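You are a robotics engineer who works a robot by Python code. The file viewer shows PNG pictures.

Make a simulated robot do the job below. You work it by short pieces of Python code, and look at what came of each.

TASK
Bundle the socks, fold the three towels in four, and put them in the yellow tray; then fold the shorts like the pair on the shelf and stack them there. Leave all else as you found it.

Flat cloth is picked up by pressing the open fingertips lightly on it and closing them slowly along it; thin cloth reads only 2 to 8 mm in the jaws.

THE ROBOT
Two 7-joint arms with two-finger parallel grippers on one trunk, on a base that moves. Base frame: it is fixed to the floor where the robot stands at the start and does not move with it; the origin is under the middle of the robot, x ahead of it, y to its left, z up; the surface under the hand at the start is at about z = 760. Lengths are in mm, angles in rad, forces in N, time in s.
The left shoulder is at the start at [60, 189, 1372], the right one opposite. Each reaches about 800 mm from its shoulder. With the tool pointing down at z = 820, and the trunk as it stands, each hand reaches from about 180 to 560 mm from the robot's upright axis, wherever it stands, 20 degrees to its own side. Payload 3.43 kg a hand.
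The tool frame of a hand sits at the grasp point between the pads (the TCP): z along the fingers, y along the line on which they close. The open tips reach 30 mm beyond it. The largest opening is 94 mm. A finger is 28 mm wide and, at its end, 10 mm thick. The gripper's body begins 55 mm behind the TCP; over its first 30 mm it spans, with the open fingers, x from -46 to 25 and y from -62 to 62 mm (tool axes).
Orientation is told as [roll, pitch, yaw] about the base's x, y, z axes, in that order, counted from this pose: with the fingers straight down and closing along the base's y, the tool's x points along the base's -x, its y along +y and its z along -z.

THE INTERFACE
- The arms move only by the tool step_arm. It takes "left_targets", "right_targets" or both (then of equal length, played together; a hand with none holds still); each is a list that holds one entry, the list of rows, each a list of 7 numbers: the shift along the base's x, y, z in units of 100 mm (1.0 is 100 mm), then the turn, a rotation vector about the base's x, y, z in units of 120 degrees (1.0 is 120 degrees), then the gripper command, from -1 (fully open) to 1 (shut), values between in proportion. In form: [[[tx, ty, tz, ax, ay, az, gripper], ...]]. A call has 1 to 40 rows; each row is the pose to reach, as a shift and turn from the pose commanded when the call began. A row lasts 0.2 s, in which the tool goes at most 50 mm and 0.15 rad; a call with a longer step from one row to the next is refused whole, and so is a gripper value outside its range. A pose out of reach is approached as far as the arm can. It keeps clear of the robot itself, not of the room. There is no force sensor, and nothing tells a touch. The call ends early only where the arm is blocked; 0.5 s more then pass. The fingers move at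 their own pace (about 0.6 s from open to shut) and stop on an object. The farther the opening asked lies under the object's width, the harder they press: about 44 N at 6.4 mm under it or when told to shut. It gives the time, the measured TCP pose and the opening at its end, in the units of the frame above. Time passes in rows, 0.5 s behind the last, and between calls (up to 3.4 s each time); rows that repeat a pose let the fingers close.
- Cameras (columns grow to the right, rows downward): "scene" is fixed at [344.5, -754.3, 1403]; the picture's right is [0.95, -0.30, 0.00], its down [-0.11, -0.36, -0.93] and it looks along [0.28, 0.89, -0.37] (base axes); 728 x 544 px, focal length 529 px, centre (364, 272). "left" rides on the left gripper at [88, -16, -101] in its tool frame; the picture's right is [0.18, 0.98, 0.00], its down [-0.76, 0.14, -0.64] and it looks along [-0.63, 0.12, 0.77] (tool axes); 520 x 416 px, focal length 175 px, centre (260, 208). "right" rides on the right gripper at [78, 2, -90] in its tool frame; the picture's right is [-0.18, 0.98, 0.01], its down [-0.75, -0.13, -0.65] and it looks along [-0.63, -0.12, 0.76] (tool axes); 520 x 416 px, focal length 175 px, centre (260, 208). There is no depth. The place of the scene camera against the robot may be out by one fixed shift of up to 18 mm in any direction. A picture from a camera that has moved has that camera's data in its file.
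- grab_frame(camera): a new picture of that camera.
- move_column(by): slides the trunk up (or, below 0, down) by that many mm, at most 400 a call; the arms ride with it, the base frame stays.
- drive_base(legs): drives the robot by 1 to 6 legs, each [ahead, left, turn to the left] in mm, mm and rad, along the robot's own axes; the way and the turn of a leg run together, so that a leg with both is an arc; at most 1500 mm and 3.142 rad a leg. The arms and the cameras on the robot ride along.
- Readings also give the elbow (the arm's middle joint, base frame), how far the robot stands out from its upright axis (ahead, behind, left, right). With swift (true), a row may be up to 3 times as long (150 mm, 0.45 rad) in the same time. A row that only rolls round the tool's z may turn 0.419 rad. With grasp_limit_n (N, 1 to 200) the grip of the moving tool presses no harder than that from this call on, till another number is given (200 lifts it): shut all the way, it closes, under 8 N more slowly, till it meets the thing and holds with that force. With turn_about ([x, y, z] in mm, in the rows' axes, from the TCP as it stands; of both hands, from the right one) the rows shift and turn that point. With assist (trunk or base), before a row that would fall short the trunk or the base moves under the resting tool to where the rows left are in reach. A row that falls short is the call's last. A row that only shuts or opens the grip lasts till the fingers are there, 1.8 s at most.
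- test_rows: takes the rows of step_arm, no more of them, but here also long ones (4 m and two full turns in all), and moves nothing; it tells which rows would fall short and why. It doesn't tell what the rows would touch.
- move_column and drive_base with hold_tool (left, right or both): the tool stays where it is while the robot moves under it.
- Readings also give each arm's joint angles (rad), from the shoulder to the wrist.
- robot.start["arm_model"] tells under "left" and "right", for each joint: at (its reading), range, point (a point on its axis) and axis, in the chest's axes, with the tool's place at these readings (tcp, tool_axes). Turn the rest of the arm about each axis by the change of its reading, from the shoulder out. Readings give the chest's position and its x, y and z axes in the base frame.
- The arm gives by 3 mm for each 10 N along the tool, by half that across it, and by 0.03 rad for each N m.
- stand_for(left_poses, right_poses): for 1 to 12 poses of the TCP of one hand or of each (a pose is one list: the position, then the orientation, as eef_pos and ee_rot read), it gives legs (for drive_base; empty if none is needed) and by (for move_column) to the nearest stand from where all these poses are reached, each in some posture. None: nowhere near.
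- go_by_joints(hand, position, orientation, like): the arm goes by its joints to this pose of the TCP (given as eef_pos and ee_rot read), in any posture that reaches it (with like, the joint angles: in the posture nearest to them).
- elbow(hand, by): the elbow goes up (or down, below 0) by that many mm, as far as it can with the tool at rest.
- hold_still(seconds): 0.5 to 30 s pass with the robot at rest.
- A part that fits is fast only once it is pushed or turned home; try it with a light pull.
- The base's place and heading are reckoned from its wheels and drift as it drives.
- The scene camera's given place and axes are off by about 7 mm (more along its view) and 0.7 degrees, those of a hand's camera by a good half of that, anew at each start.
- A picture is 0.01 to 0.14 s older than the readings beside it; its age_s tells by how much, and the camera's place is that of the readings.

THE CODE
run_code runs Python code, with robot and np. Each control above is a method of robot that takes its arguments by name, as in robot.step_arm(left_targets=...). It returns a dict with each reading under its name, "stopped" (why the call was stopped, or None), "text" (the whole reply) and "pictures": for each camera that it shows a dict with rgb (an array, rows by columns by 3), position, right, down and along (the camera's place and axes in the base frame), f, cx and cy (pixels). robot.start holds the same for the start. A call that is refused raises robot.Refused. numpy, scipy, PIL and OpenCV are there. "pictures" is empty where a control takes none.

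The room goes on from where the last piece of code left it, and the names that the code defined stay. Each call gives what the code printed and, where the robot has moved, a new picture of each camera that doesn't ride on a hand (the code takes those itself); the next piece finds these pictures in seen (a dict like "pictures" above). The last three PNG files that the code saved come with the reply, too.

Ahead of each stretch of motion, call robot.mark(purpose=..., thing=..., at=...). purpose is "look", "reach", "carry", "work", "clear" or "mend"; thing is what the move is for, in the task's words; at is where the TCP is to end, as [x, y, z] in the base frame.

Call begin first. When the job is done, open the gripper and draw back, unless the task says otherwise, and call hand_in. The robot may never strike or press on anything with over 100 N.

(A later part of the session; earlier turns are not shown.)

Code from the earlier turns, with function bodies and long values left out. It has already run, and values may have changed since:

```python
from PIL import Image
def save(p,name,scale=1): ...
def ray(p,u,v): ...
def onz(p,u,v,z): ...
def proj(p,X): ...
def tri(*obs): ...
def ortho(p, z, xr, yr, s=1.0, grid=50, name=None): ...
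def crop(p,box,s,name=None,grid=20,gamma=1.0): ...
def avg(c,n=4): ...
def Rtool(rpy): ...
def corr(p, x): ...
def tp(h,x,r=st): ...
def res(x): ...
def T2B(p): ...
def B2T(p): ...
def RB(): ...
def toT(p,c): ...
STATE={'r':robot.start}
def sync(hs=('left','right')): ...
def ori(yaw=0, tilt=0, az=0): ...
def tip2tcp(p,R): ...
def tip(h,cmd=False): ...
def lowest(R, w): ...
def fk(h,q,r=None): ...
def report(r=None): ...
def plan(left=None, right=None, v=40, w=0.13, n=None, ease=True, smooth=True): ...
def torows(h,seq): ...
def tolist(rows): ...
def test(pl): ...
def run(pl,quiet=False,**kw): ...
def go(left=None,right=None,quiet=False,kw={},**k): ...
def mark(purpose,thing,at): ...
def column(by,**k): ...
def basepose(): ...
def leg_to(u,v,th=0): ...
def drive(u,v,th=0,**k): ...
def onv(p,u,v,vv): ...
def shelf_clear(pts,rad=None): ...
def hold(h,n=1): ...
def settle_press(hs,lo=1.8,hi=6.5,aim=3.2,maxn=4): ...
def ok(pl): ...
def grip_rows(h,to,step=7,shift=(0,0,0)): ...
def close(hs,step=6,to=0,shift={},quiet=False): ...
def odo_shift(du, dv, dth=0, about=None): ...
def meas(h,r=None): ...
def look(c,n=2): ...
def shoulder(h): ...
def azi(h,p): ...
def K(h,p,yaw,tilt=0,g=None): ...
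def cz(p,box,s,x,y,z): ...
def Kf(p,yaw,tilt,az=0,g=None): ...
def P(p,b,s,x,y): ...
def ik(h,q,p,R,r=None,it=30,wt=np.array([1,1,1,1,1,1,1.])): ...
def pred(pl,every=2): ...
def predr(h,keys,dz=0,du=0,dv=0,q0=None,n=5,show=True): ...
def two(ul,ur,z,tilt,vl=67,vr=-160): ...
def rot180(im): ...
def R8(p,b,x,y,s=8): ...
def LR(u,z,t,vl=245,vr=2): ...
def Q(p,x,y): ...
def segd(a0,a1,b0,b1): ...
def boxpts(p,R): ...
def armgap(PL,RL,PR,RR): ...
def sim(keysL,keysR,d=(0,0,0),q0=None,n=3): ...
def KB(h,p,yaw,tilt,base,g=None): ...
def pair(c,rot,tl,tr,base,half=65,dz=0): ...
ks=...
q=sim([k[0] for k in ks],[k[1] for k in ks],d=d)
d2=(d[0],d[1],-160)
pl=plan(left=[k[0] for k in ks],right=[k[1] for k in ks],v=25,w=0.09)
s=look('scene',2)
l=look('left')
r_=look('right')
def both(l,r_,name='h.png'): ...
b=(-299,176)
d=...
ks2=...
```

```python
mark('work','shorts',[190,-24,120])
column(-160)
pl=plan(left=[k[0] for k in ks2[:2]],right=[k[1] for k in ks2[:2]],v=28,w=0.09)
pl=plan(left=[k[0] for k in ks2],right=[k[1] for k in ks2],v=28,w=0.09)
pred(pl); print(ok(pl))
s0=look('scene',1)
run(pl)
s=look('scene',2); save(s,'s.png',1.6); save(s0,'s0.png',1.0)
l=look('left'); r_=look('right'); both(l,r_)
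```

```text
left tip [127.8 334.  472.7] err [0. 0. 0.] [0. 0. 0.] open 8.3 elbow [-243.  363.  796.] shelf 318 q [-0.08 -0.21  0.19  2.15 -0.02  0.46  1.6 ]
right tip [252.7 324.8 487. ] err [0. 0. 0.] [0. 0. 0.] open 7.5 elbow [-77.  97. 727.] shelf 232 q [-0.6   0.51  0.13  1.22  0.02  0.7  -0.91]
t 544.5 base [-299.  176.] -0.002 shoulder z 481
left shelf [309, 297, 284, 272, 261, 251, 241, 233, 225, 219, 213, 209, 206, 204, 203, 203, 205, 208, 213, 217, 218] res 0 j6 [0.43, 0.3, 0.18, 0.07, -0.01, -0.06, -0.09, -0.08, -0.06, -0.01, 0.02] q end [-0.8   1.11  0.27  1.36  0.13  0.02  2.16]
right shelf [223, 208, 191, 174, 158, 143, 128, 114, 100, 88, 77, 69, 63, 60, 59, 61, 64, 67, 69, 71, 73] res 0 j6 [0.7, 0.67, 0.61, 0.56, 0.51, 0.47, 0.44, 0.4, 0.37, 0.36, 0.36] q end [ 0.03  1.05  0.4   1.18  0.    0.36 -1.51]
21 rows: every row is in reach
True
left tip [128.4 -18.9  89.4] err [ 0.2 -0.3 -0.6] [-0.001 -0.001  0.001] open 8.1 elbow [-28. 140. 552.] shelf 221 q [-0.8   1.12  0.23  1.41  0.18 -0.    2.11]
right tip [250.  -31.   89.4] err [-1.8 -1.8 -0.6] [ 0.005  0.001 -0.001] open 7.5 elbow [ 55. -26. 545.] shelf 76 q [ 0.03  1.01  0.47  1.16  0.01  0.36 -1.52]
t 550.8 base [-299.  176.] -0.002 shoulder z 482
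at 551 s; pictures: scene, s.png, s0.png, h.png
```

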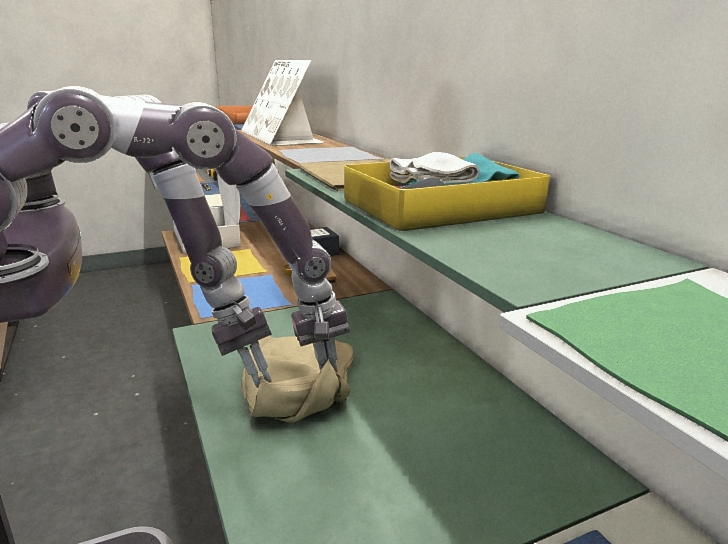

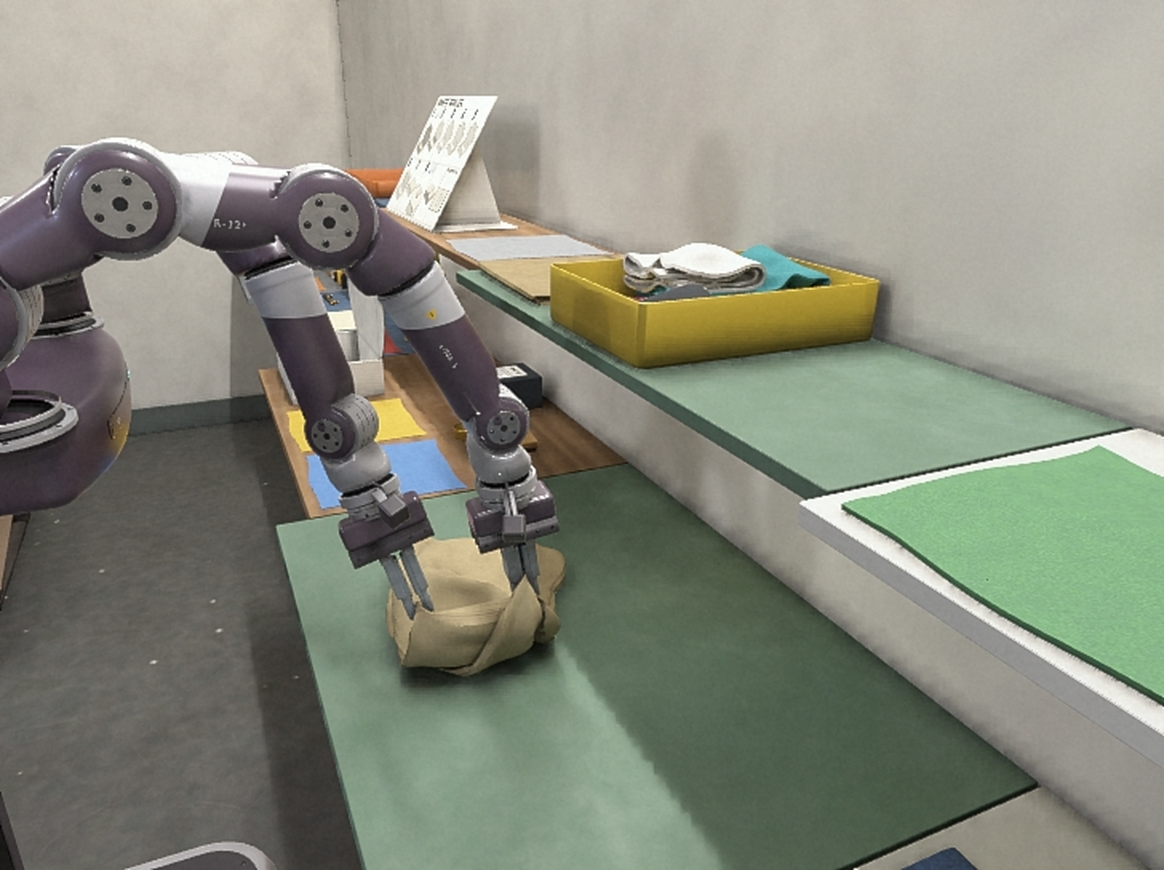

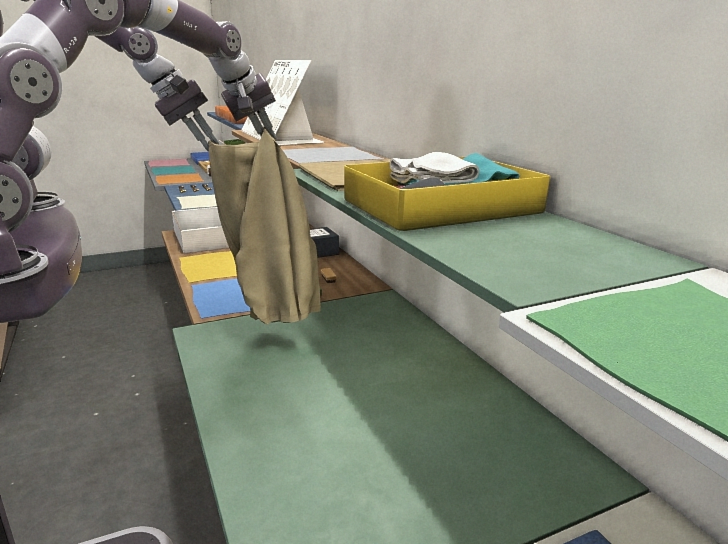

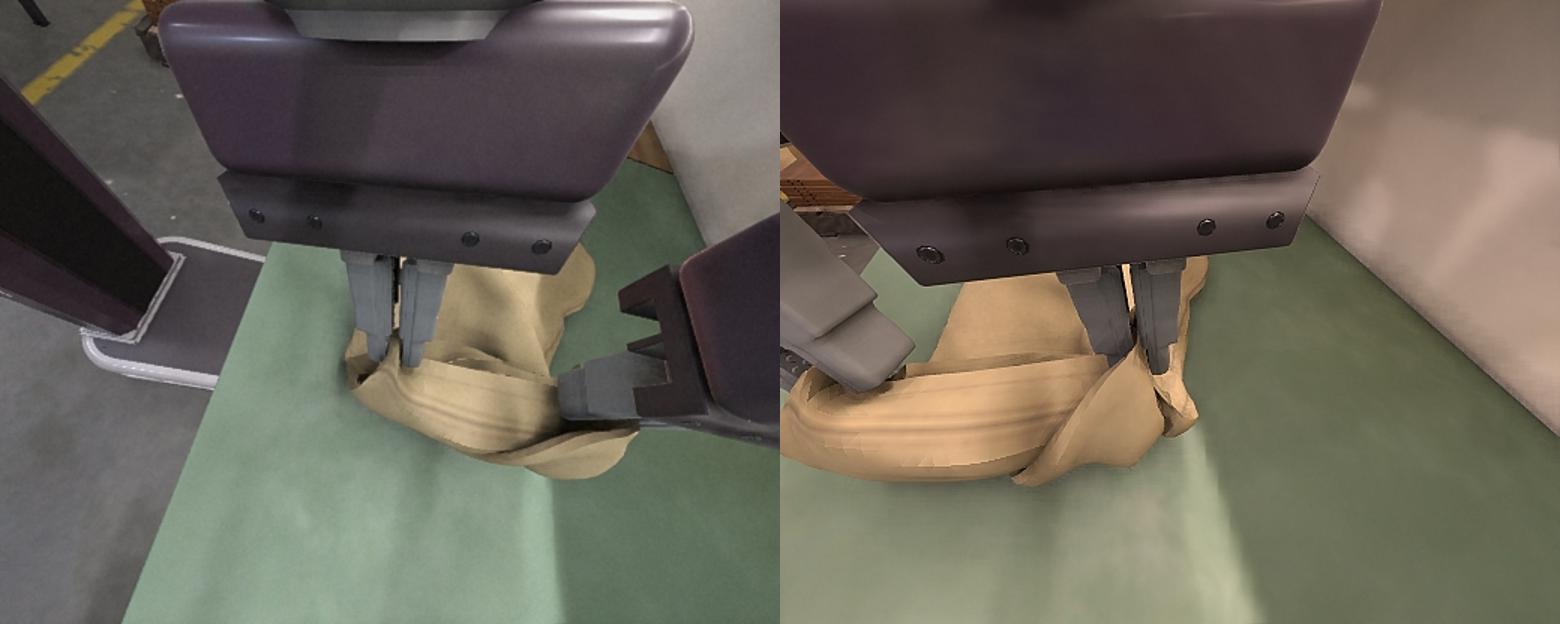

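```python
mark('work','shorts',[190,-230,120])
drive(-299,-30)
s=look('scene',3); crop(s,(150,250,500,544),3.2,'s.png')
l=look('left'); r_=look('right'); both(l,r_)
ortho(s,5,(0,500),(-400,450),1.4,50,'o.png')
```

```text
left tip [ 129.2 -217.    89.3] err [0. 0. 0.] [0. 0. 0.] open 8.1 elbow [-26. -58. 552.] shelf 219 q [-0.8   1.12  0.23  1.41  0.18 -0.01  2.11]
right tip [ 250.6 -229.4   89.4] err [0. 0. 0.] [0. 0. 0.] open 7.5 elbow [  56. -224.  545.] shelf 75 q [ 0.03  1.01  0.47  1.16  0.01  0.36 -1.52]
t 553.0 base [-298.  -26.] -0.004 shoulder z 482
at 553 s; pictures: scene, s.png, h.png, o.png
```

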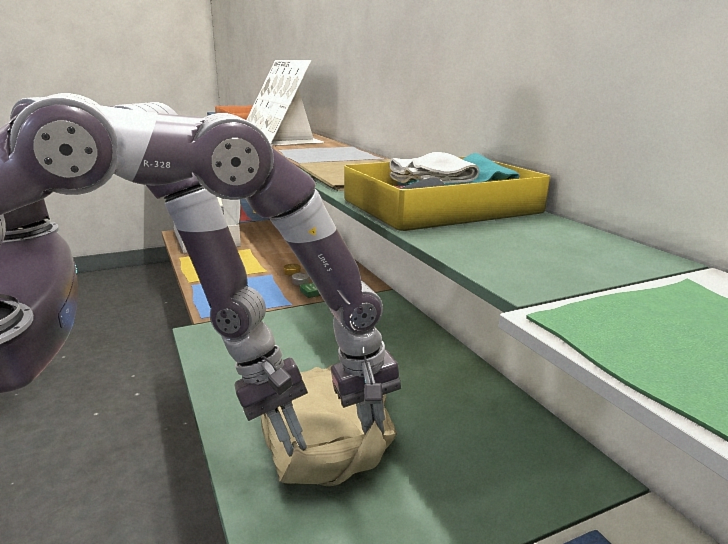

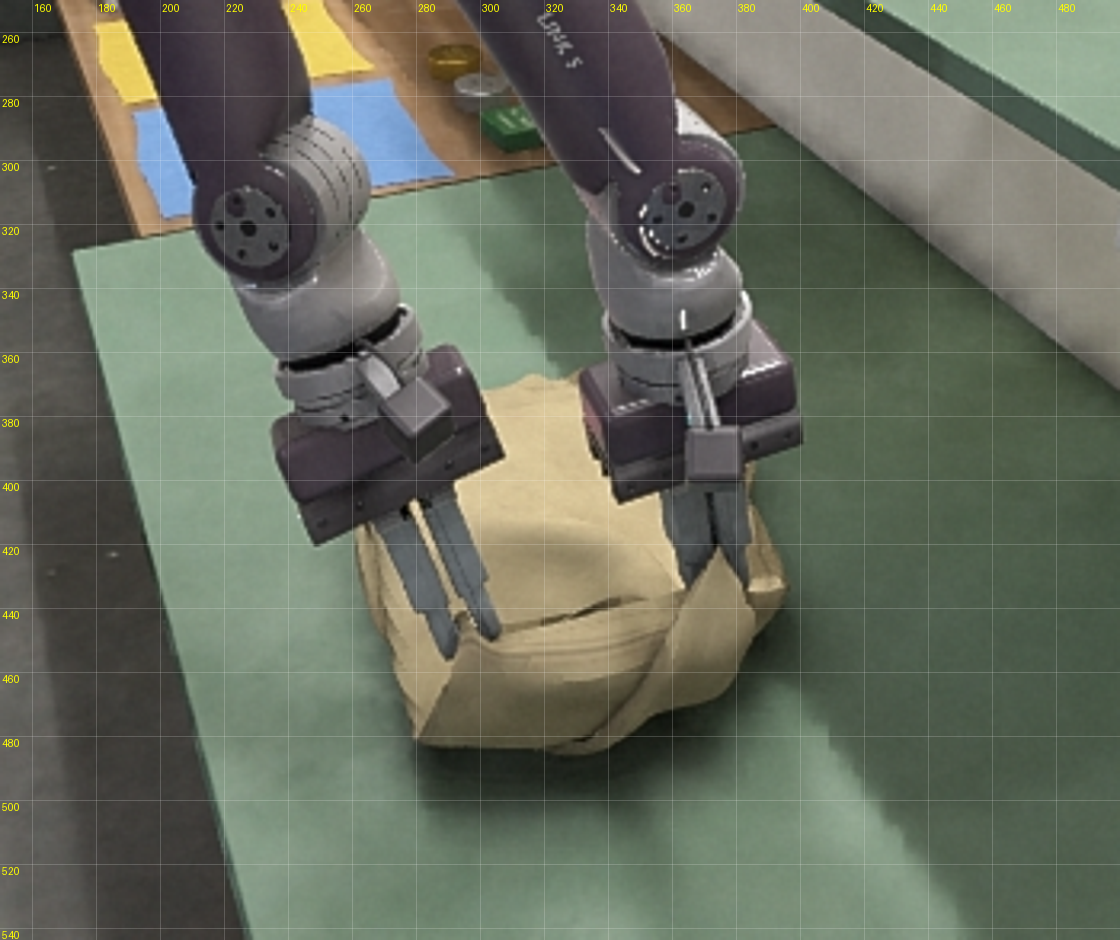

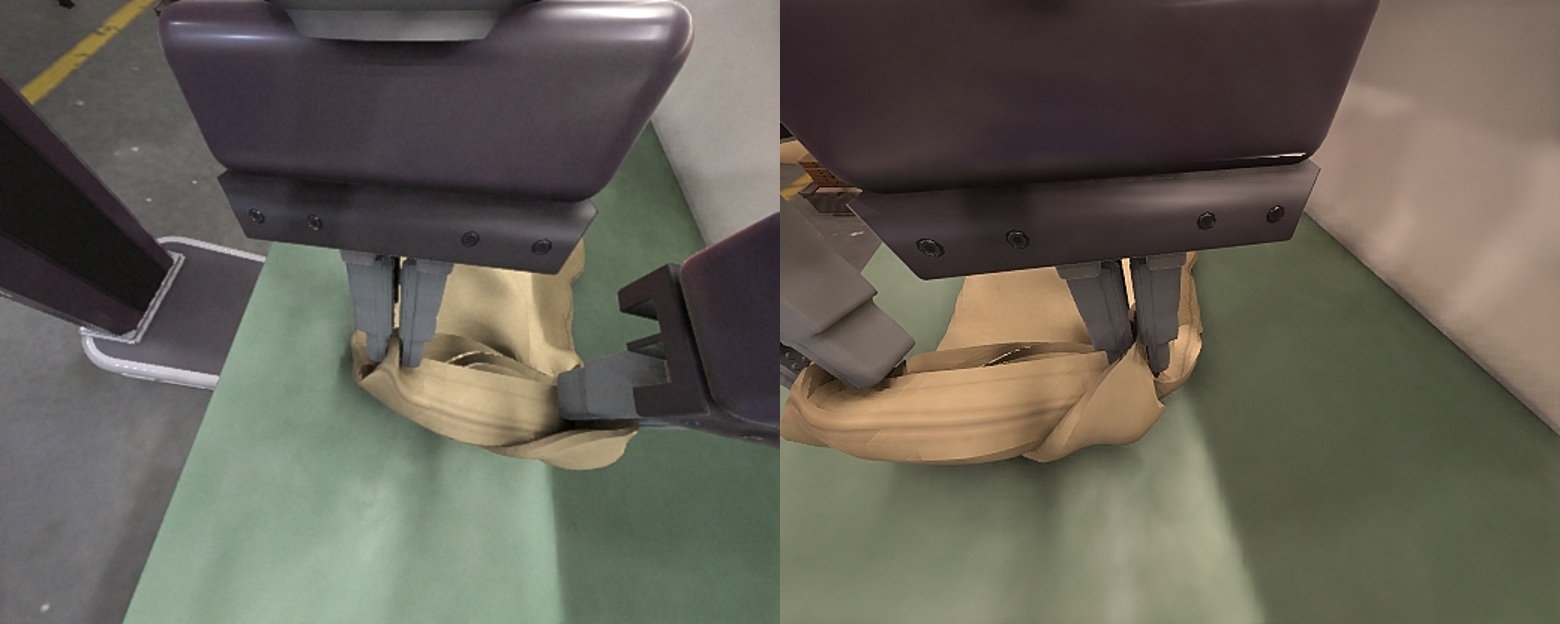

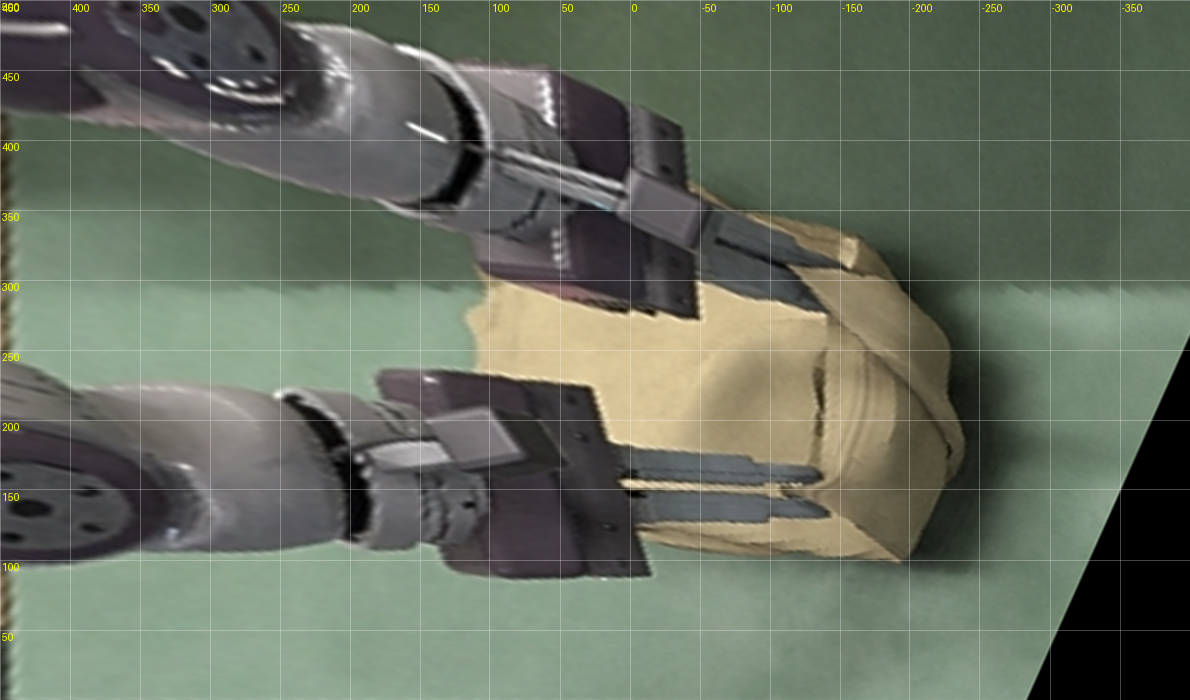

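```python
b=(-298,-26)
ks3=[pair([189,-150,150],86,23,11,b,half=61.5,dz=3),pair([189,-40,185],87,25,15,b,half=61.5,dz=5),pair([189,60,145],88,26,17,b,half=61.5,dz=4),pair([189,125,70],89,25,16,b,half=61.5,dz=0)]
k4=pair([189,152,22],89,24,15,b,half=61.5)
q2=sim([k[0] for k in ks3+[k4]],[k[1] for k in ks3+[k4]])
pl=plan(left=[k[0] for k in ks3],right=[k[1] for k in ks3],v=26,w=0.09)
pred(pl); print(ok(pl))
```

```text
[ 128. -146.  148.] [ 250. -154.  152.] res 0 gap 31 13 shelf 68 qL [-0.7  1.6  0.  -0.1  2.2] qR [-0.1  1.3 -0.   0.4 -1.4]
[128. -37. 182.] [250. -43. 188.] res 0 gap 35 12 shelf 68 qL [-0.5  1.9  0.  -0.3  2. ] qR [-0.3  1.3 -0.   0.4 -1.2]
[128.  62. 143.] [250.  58. 147.] res 0 gap 35 14 shelf 72 qL [-0.3  1.9 -0.  -0.5  1.8] qR [-0.5  1.1 -0.   0.4 -1. ]
[128. 126.  70.] [250. 124.  70.] res 0 gap 30 18 shelf 90 qL [-0.1  1.8 -0.  -0.6  1.7] qR [-0.6  0.7 -0.   0.5 -0.9]
[128. 153.  22.] [250. 151.  22.] res 3 gap 36 21 shelf 113 qL [-0.   1.6 -0.  -0.6  1.6] qR [-0.6  0.3 -0.   0.8 -0.9]
left shelf [216, 213, 209, 207, 206, 207, 208, 209, 211, 214, 217, 222, 227, 231, 236, 239, 233, 230] res 0 j6 [-0.01, -0.04, -0.11, -0.18, -0.26, -0.36, -0.47, -0.53, -0.58] q end [-0.1   0.81  0.74  1.75 -0.   -0.59  1.65]
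right shelf [72, 71, 69, 69, 68, 67, 66, 67, 68, 69, 72, 77, 82, 86, 90, 95, 101, 105] res 0 j6 [0.36, 0.35, 0.35, 0.36, 0.36, 0.37, 0.38, 0.43, 0.5] q end [-0.61  1.42  0.22  0.7  -0.    0.52 -0.95]
18 rows: every row is in reach
True
at 553 s; pictures: scene
```

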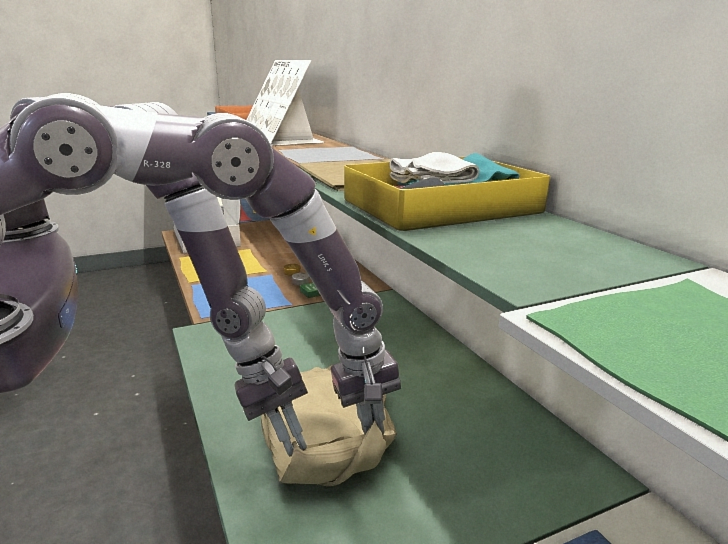

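```python
mark('work','shorts',[189,152,50])
ks3=[pair([189,-150,150],86,23,11,b,half=61.5,dz=3),pair([189,-40,185],87,26,16,b,half=61.5,dz=5),pair([189,60,145],88,28,20,b,half=61.5,dz=4),pair([189,128,66],89,29,22,b,half=61.5,dz=0)]
k4=pair([189,152,24],89,29,23,b,half=61.5)
q2=sim([k[0] for k in ks3+[k4]],[k[1] for k in ks3+[k4]])
pl=plan(left=[k[0] for k in ks3],right=[k[1] for k in ks3],v=26,w=0.09)
assert ok(pl)
run(pl)
s=look('scene',3); crop(s,(170,260,470,500),3.8,'s.png')
l=look('left'); r_=look('right'); both(l,r_)
ortho(s,10,(0,500),(-250,300),1.8,50,'o.png')
```

```text
[ 128. -146.  148.] [ 250. -154.  152.] res 0 gap 31 13 shelf 68 qL [-0.7  1.6  0.  -0.1  2.2] qR [-0.1  1.3 -0.   0.4 -1.4]
[128. -37. 182.] [250. -43. 188.] res 0 gap 35 11 shelf 69 qL [-0.5  1.9  0.  -0.3  2. ] qR [-0.3  1.3 -0.   0.3 -1.2]
[128.  62. 143.] [250.  58. 147.] res 0 gap 35 12 shelf 77 qL [-0.3  1.9 -0.  -0.6  1.8] qR [-0.5  1.1 -0.   0.3 -1. ]
[128. 129.  66.] [250. 127.  66.] res 0 gap 31 10 shelf 103 qL [-0.1  1.8 -0.  -0.7  1.6] qR [-0.6  0.8 -0.   0.3 -0.9]
[128. 153.  24.] [250. 151.  24.] res 0 gap 32 9 shelf 136 qL [-0.   1.6 -0.  -0.7  1.6] qR [-0.6  0.6 -0.   0.4 -0.9]
19 rows: every row is in reach
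left tip [128.8 130.4  66.2] err [1.1 1.4 0.1] [-0.004 -0.006  0.001] open 8.1 elbow [ 37. 140. 549.] shelf 232 q [-0.09  0.84  0.75  1.77 -0.   -0.74  1.65]
right tip [249.4 128.4  65.1] err [-0.9  1.5 -0.8] [-0.001  0.007 -0.003] open 7.5 elbow [ 14. -35. 473.] shelf 129 q [-0.61  1.33  0.32  0.8   0.    0.31 -0.94]
t 557.1 base [-298.  -26.] -0.004 shoulder z 482
at 557 s; pictures: scene, s.png, h.png, o.png
```

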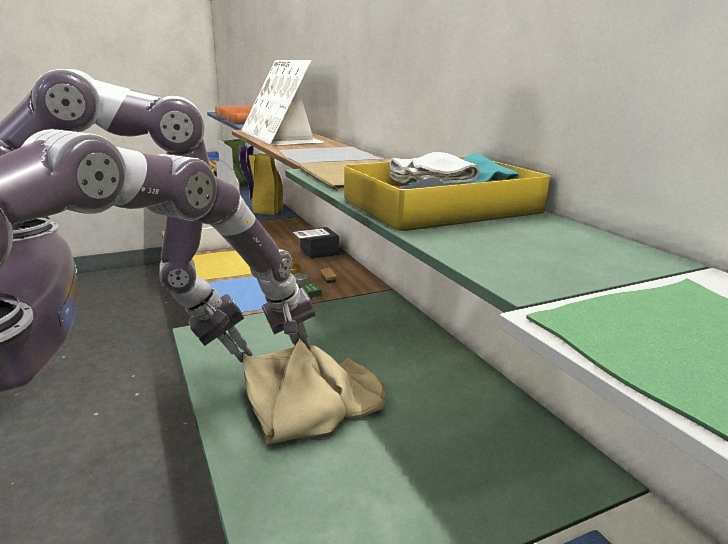

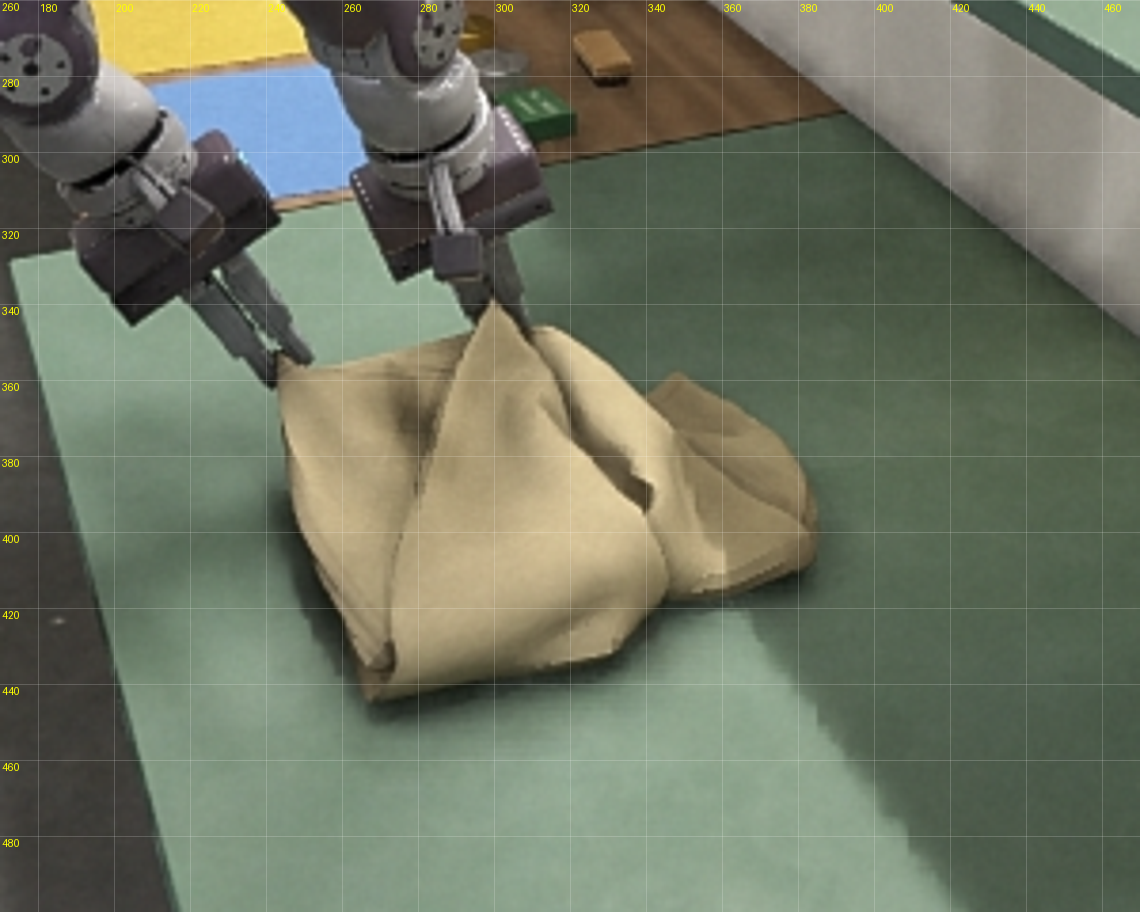

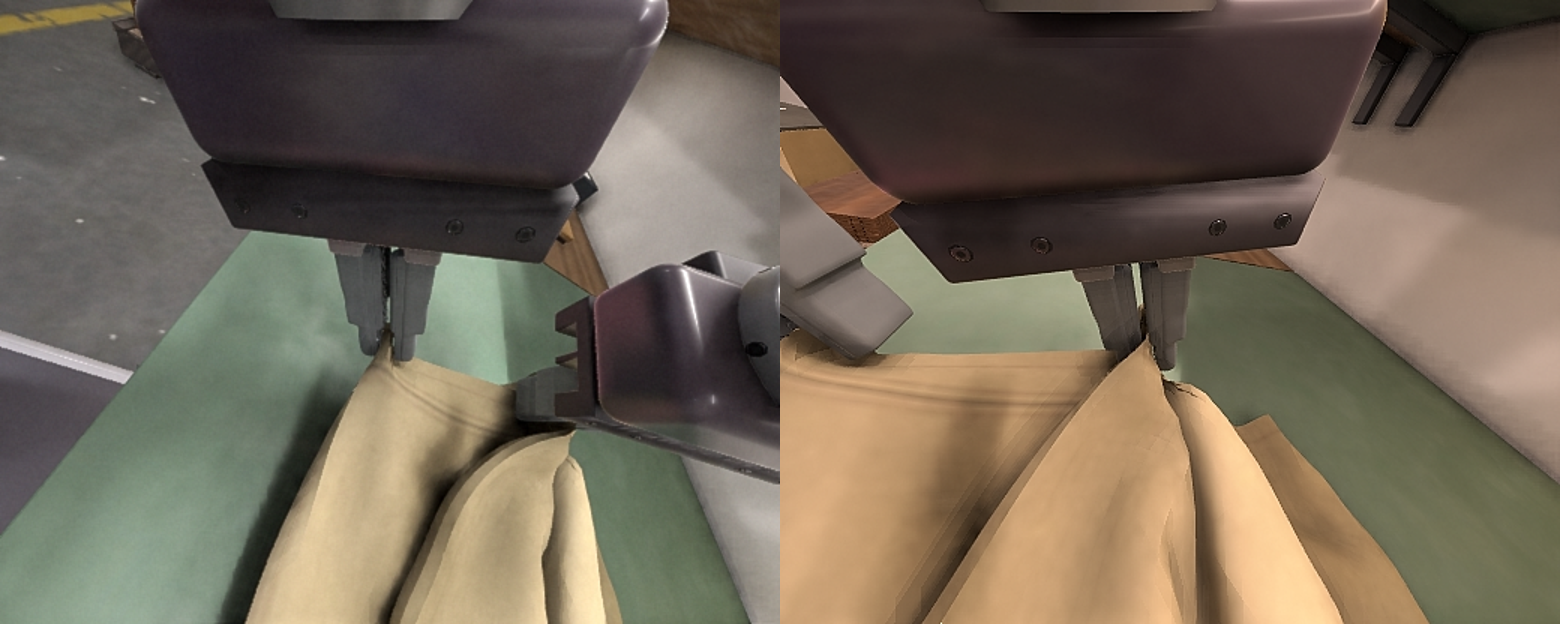

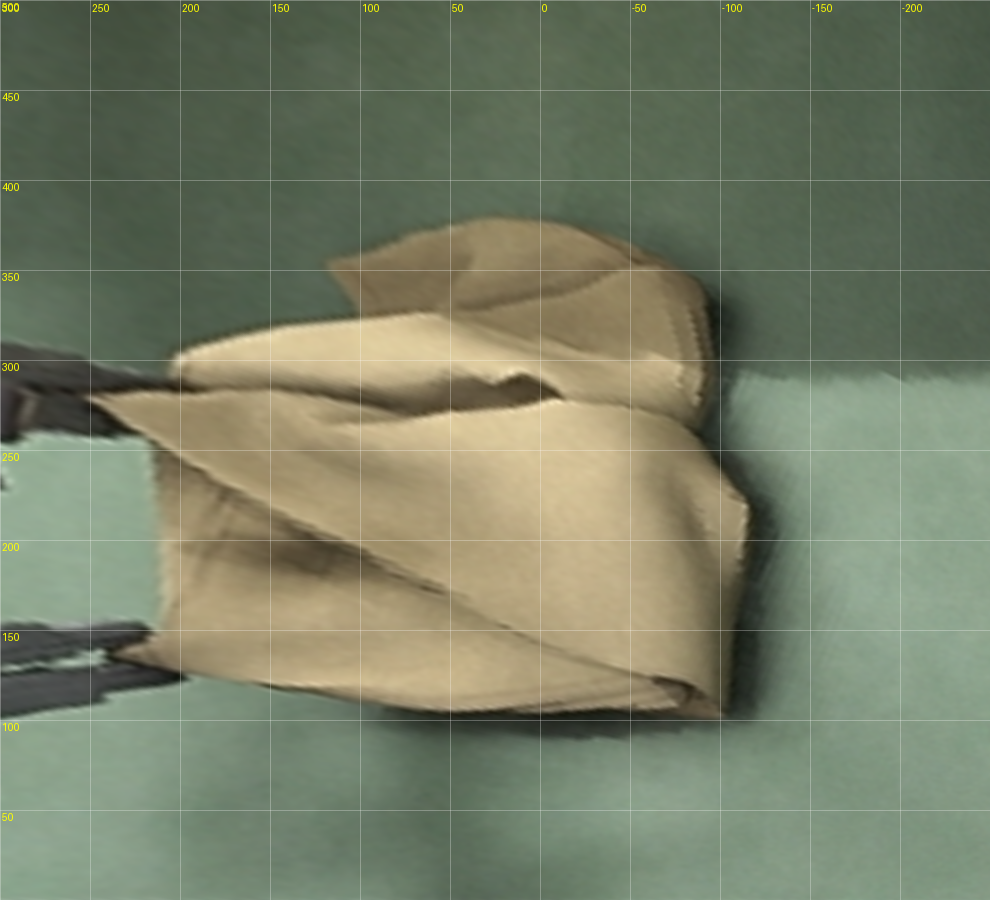

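```python
kl,kr=pair([189,158,19],89,29,23,b,half=61.5)
kl=(kl[0]+[0,0,3],kl[1],None)
go(left=[kl],right=[kr],v=18,quiet=True)
mark('clear','shorts',[290,150,50])
pr=np.array(kr[0])
k1=K('right',pr+[16,0,0],89,23,30); k2=K('right',pr+[44,-3,2],89,23,34); k3=K('right',pr+[50,-12,45],89,23,44); k4=K('right',[262,0,135],89,20,44)
pl=plan(right=[k1,k2,k3,k4],v=[10,14,22,34],w=0.1); pred(pl); assert ok(pl)
run(pl)
s=look('scene',3); crop(s,(170,260,470,500),3.8,'s.png')
l=look('left'); r_=look('right',3); both(l,r_)
ortho(r_,15,(50,450),(-200,250),2.2,50,'o.png')
```

```text
right shelf [155, 151, 144, 136, 130, 112, 92, 82, 77, 77, 80, 85, 89] res 16 j6 [0.41, 0.6, 0.53, 0.59, 0.41, 0.25, 0.15] q end [-0.4   1.17 -0.03  1.5   0.    0.15 -1.16]
13 rows: right hand would fall short: row 4, 5, 6 (row 4: the arm is stretched; short by 15.0 mm and 0.0 rad; another posture of the arm reaches the last pose; with assist the robot looks for a place from which the rows are in reach)
Traceback (most recent call last):
  File "code172", line 7, in <module>
    pl=plan(right=[k1,k2,k3,k4],v=[10,14,22,34],w=0.1); pred(pl); assert ok(pl)
                                                                         ~~^^^^
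AssertionError
at 559 s; pictures: scene
```

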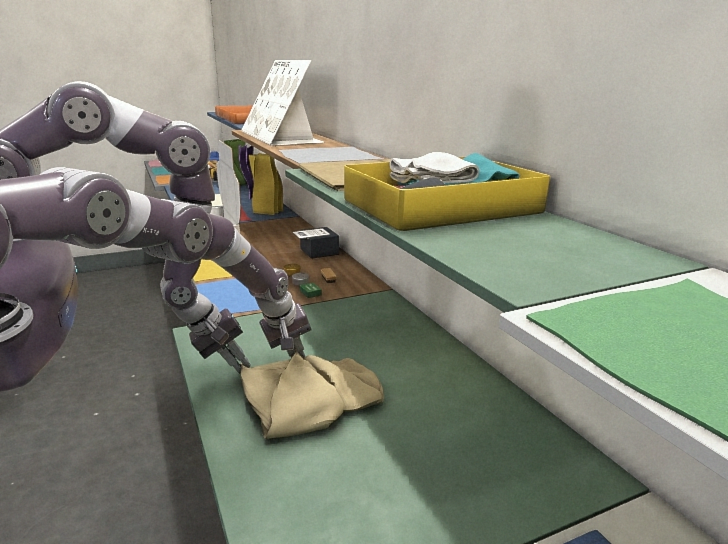

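```python
report()
k1=K('right',pr+[16,0,0],89,23,30); k2=K('right',pr+[44,-3,2],89,23,34); k3=K('right',pr+[50,-12,45],89,23,44); k4=K('right',[262,0,135],89,22,44)
predr('right',[k1,k2,k3,k4,K('right',[265,-75,12],89,22),K('right',[385,-75,30],89,32)],dz=-110)
predr('left',[kl,K('left',[128,140,80],89,20),K('left',[110,0,10],89,15),K('left',[140,-90,10],0,15)],dz=-110)
s=look('scene',3); crop(s,(210,320,410,460),5.5,'s.png')
l=look('left'); r_=look('right',3); both(l,r_)
```

```text
left tip [128.7 160.9  22.1] err [1.  1.8 0.1] [-0.001 -0.006  0.003] open 8.1 elbow [ 44. 162. 505.] shelf 220 q [-0.    1.    0.76  1.63 -0.   -0.76  1.57]
right tip [249.1 158.1  18.5] err [-1.3  1.2 -0.4] [-0.003  0.003  0.003] open 7.5 elbow [  3. -28. 404.] shelf 158 q [-0.65  1.63  0.16  0.56 -0.    0.39 -0.9 ]
t 558.8 base [-298.  -26.] -0.004 shoulder z 482
right [266. 157.  19.] shelf 146 res 0 j6 [0.38, 0.38, 0.39, 0.41, 0.43] [-0.63  1.27  0.25  0.79  0.    0.43 -0.92]
right [294. 154.  21.] shelf 128 res 0 j6 [0.45, 0.47, 0.5, 0.52, 0.55] [-0.6   1.41  0.15  0.64  0.    0.55 -0.95]
right [300. 145.  64.] shelf 93 res 0 j6 [0.55, 0.55, 0.56, 0.56, 0.57] [-0.59  1.27  0.17  0.73  0.    0.57 -0.97]
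right [262   0 135] shelf 90 res 0 j6 [0.48, 0.43, 0.38, 0.35, 0.32] [-0.4   0.66  0.46  1.32  0.    0.32 -1.15]
right [265 -75  12] shelf 105 res 0 j6 [0.27, 0.21, 0.16, 0.11, 0.07] [-0.27  0.89  0.56  1.24  0.01  0.07 -1.29]
right [385 -75  30] shelf 96 res 0 j6 [0.09, 0.11, 0.13, 0.15, 0.19] [-0.22  1.18  0.35  0.87  0.    0.19 -1.34]
left [128. 159.  22.] shelf 221 res 0 j6 [-0.75, -0.73, -0.71, -0.68, -0.64] [-0.01  0.62  0.71  1.95  0.01 -0.64  1.56]
left [128 140  80] shelf 236 res 0 j6 [-0.56, -0.48, -0.4, -0.32, -0.23] [-0.06  0.45  0.55  2.03  0.   -0.23  1.62]
left [110   0  10] shelf 233 res 0 j6 [-0.23, -0.23, -0.21, -0.19, -0.17] [-0.44  0.71  0.55  1.79  0.01 -0.17  1.99]
left [140 -90  10] shelf 214 res 0 j6 [-0.14, -0.1, -0.06, -0.01, 0.03] [-0.59  0.88  0.36  1.6  -0.06  0.03  0.65]
at 559 s; pictures: s.png, h.png
```

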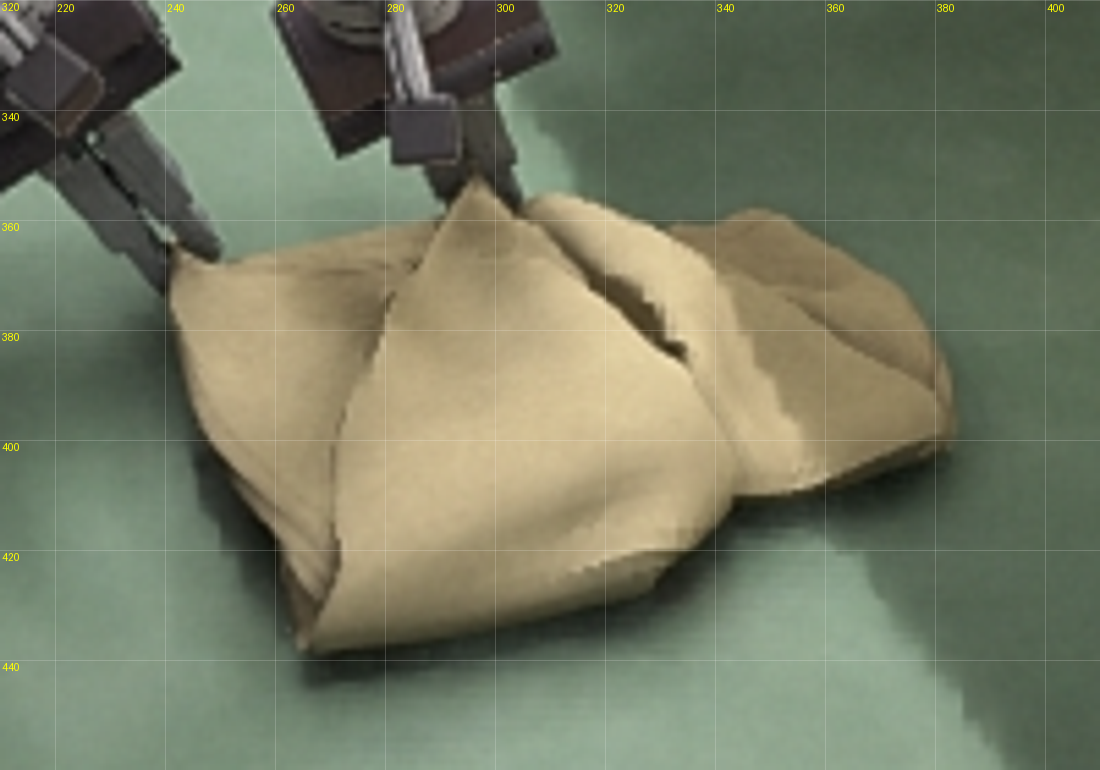

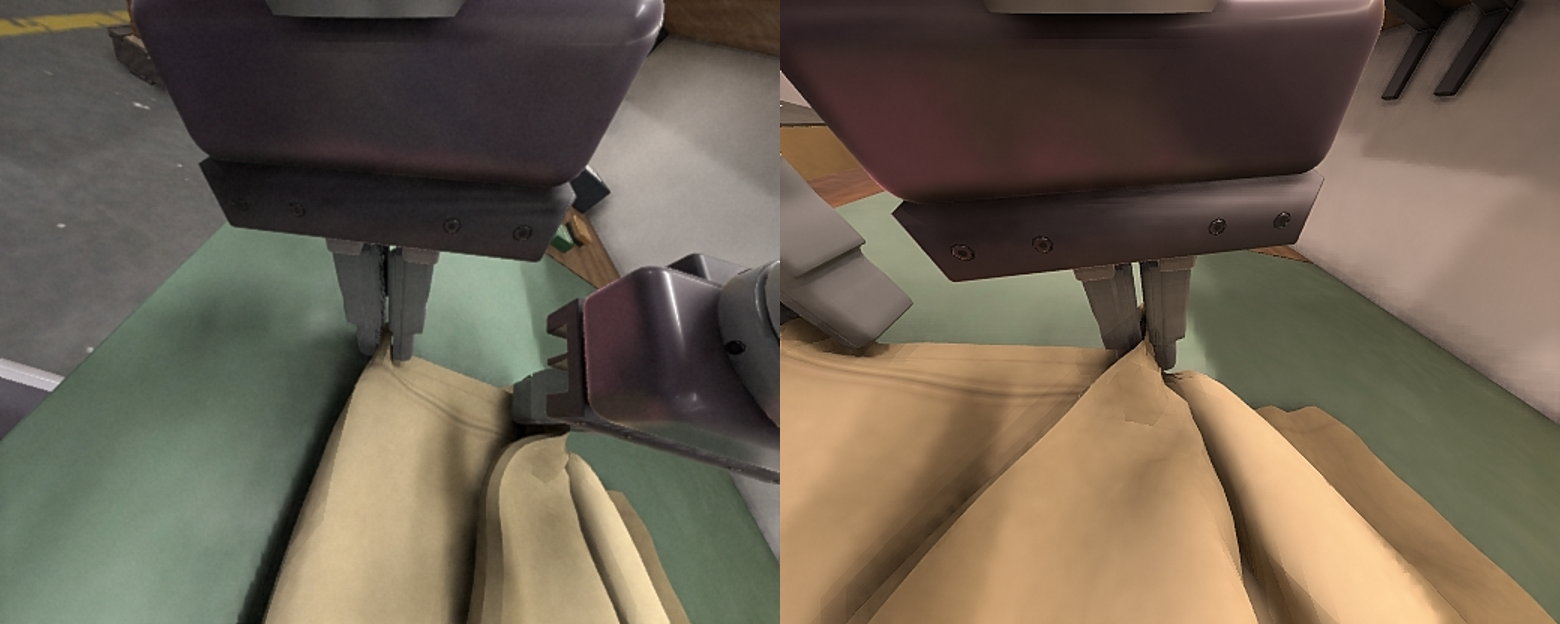

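```python
mark('mend','shorts',[235,-20,150])
column(-110,hold_tool='both')
pr=tip('right')
k1=K('right',pr+[16,0,0],89,23,30); k2=K('right',pr+[44,-3,2],89,23,34); k3=K('right',pr+[50,-10,55],89,23,44); k4=K('right',[235,-10,130],89,20,44)
pl=plan(right=[k1,k2,k3,k4],v=[10,14,24,34],w=0.1); pred(pl); assert ok(pl)
run(pl)
s=look('scene',3); crop(s,(210,320,410,460),5.5,'s.png')
l=look('left'); r_=look('right',3); both(l,r_)
ortho(r_,20,(50,450),(-200,250),2.2,50,'o.png')
```

```text
left tip [129.1 160.5  23.4] err [0. 0. 0.] [0. 0. 0.] open 8.1 elbow [ 45. 162. 506.] shelf 220 q [-0.01  0.98  0.74  1.67  0.   -0.76  1.57]
right tip [249.4 158.2  19.4] err [0. 0. 0.] [0. 0. 0.] open 7.5 elbow [  7. -25. 409.] shelf 157 q [-0.65  1.61  0.13  0.65  0.    0.36 -0.91]
t 561.3 base [-298.  -26.] -0.004 shoulder z 474
right shelf [154, 150, 143, 134, 127, 101, 85, 79, 79, 85, 96, 108, 115] res 16 j6 [0.39, 0.54, 0.47, 0.55, 0.39, 0.19, 0.06] q end [-0.41  1.02  0.16  1.55  0.    0.06 -1.15]
13 rows: right hand would fall short: row 4, 5 (row 4: the arm would meet the robot's body; short by 11.0 mm and 0.0 rad; another posture of the arm reaches the last pose; with assist the robot looks for a place from which the rows are in reach)
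Traceback (most recent call last):
  File "code174", line 5, in <module>
    pl=plan(right=[k1,k2,k3,k4],v=[10,14,24,34],w=0.1); pred(pl); assert ok(pl)
                                                                         ~~^^^^
AssertionError
at 561 s; pictures: scene
```

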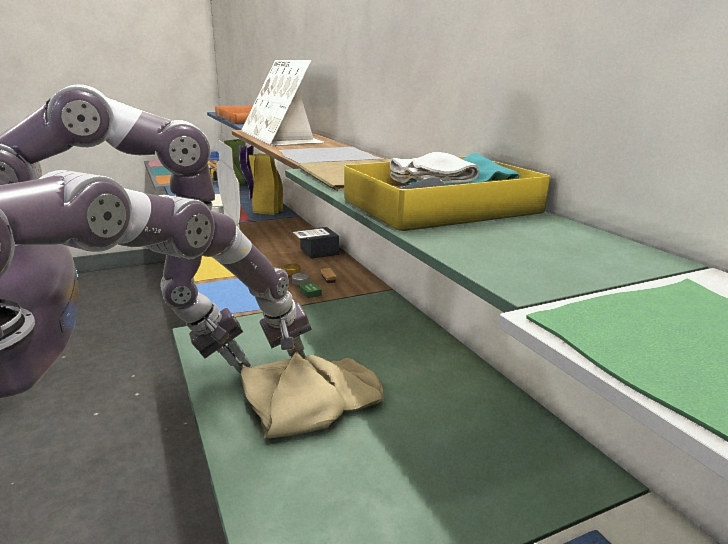

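```python
print(STATE['r']['text'][:500])
k1=K('right',pr+[16,-2,1],89,26,30); k2=K('right',pr+[42,-8,4],89,31,34); k3=K('right',pr+[46,-16,55],89,30,44); k4=K('right',[235,-10,130],89,20,44)
pl=plan(right=[k1,k2,k3,k4],v=[10,14,24,34],w=0.1); pred(pl); print(ok(pl))
```

```text
time_s: 561.3
left_eef_pos: [382.8, 282.8, 812.6]
left_ee_rot: [-0.512, -0.002, 1.69]
left_opening: 8.1
left_joint angles: [-0.009, 0.976, 0.74, 1.672, 0.002, -0.761, 1.566]
left_elbow: [313.0, 273.0, 1264.1]
right_eef_pos: [508.7, 290.1, 805.1]
right_ee_rot: [-0.319, -0.241, 1.728]
right_opening: 7.5
right_joint angles: [-0.654, 1.606, 0.126, 0.648, 0.0, 0.365, -0.906]
right_elbow: [300.1, 83.0, 1166.9]
right hand out of reach, approached as far as the arm can: row 1
trunk travel left (down, up
right shelf [156, 156, 154, 152, 147, 128, 112, 102, 97, 97, 102, 110, 115] res 0 j6 [0.36, 0.31, 0.25, 0.24, 0.25, 0.18, 0.11] q end [-0.41  0.88  0.46  1.34  0.01  0.11 -1.16]
13 rows: every row is in reach
True
at 561 s; pictures: scene
```

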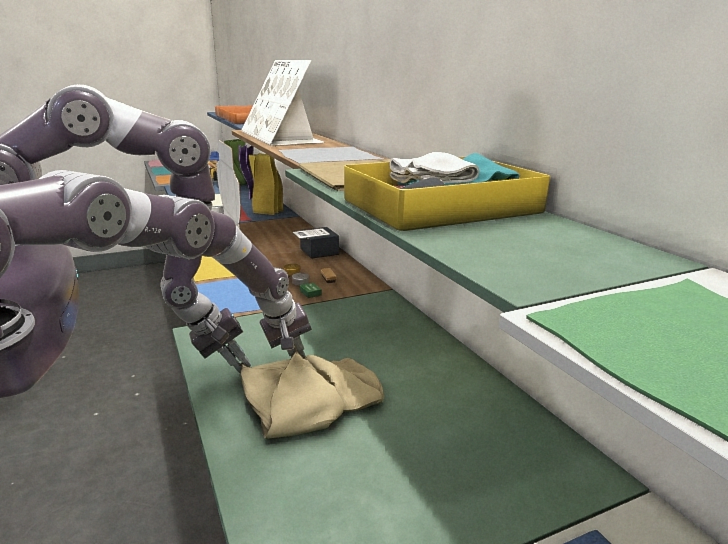

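```python
run(pl)
s=look('scene',3); crop(s,(210,320,410,460),5.5,'s.png')
l=look('left'); r_=look('right',3); both(l,r_)
ortho(r_,20,(50,450),(-200,250),2.2,50,'o.png')
```

```text
left tip [129.1 160.3  23.6] err [ 0.1 -0.2  0.2] [0.    0.002 0.   ] open 8.1 elbow [ 45. 161. 506.] shelf 219 q [-0.01  0.98  0.74  1.67 -0.   -0.76  1.57]
right tip [235.   -9.5 130.2] err [-0.   0.3  0.2] [ 0.005 -0.     0.   ] open 44.2 elbow [  21. -102.  581.] shelf 116 q [-0.41  0.87  0.47  1.35  0.02  0.1  -1.17]
t 564.4 base [-298.  -26.] -0.004 shoulder z 474
at 564 s; pictures: scene, s.png, h.png, o.png
```

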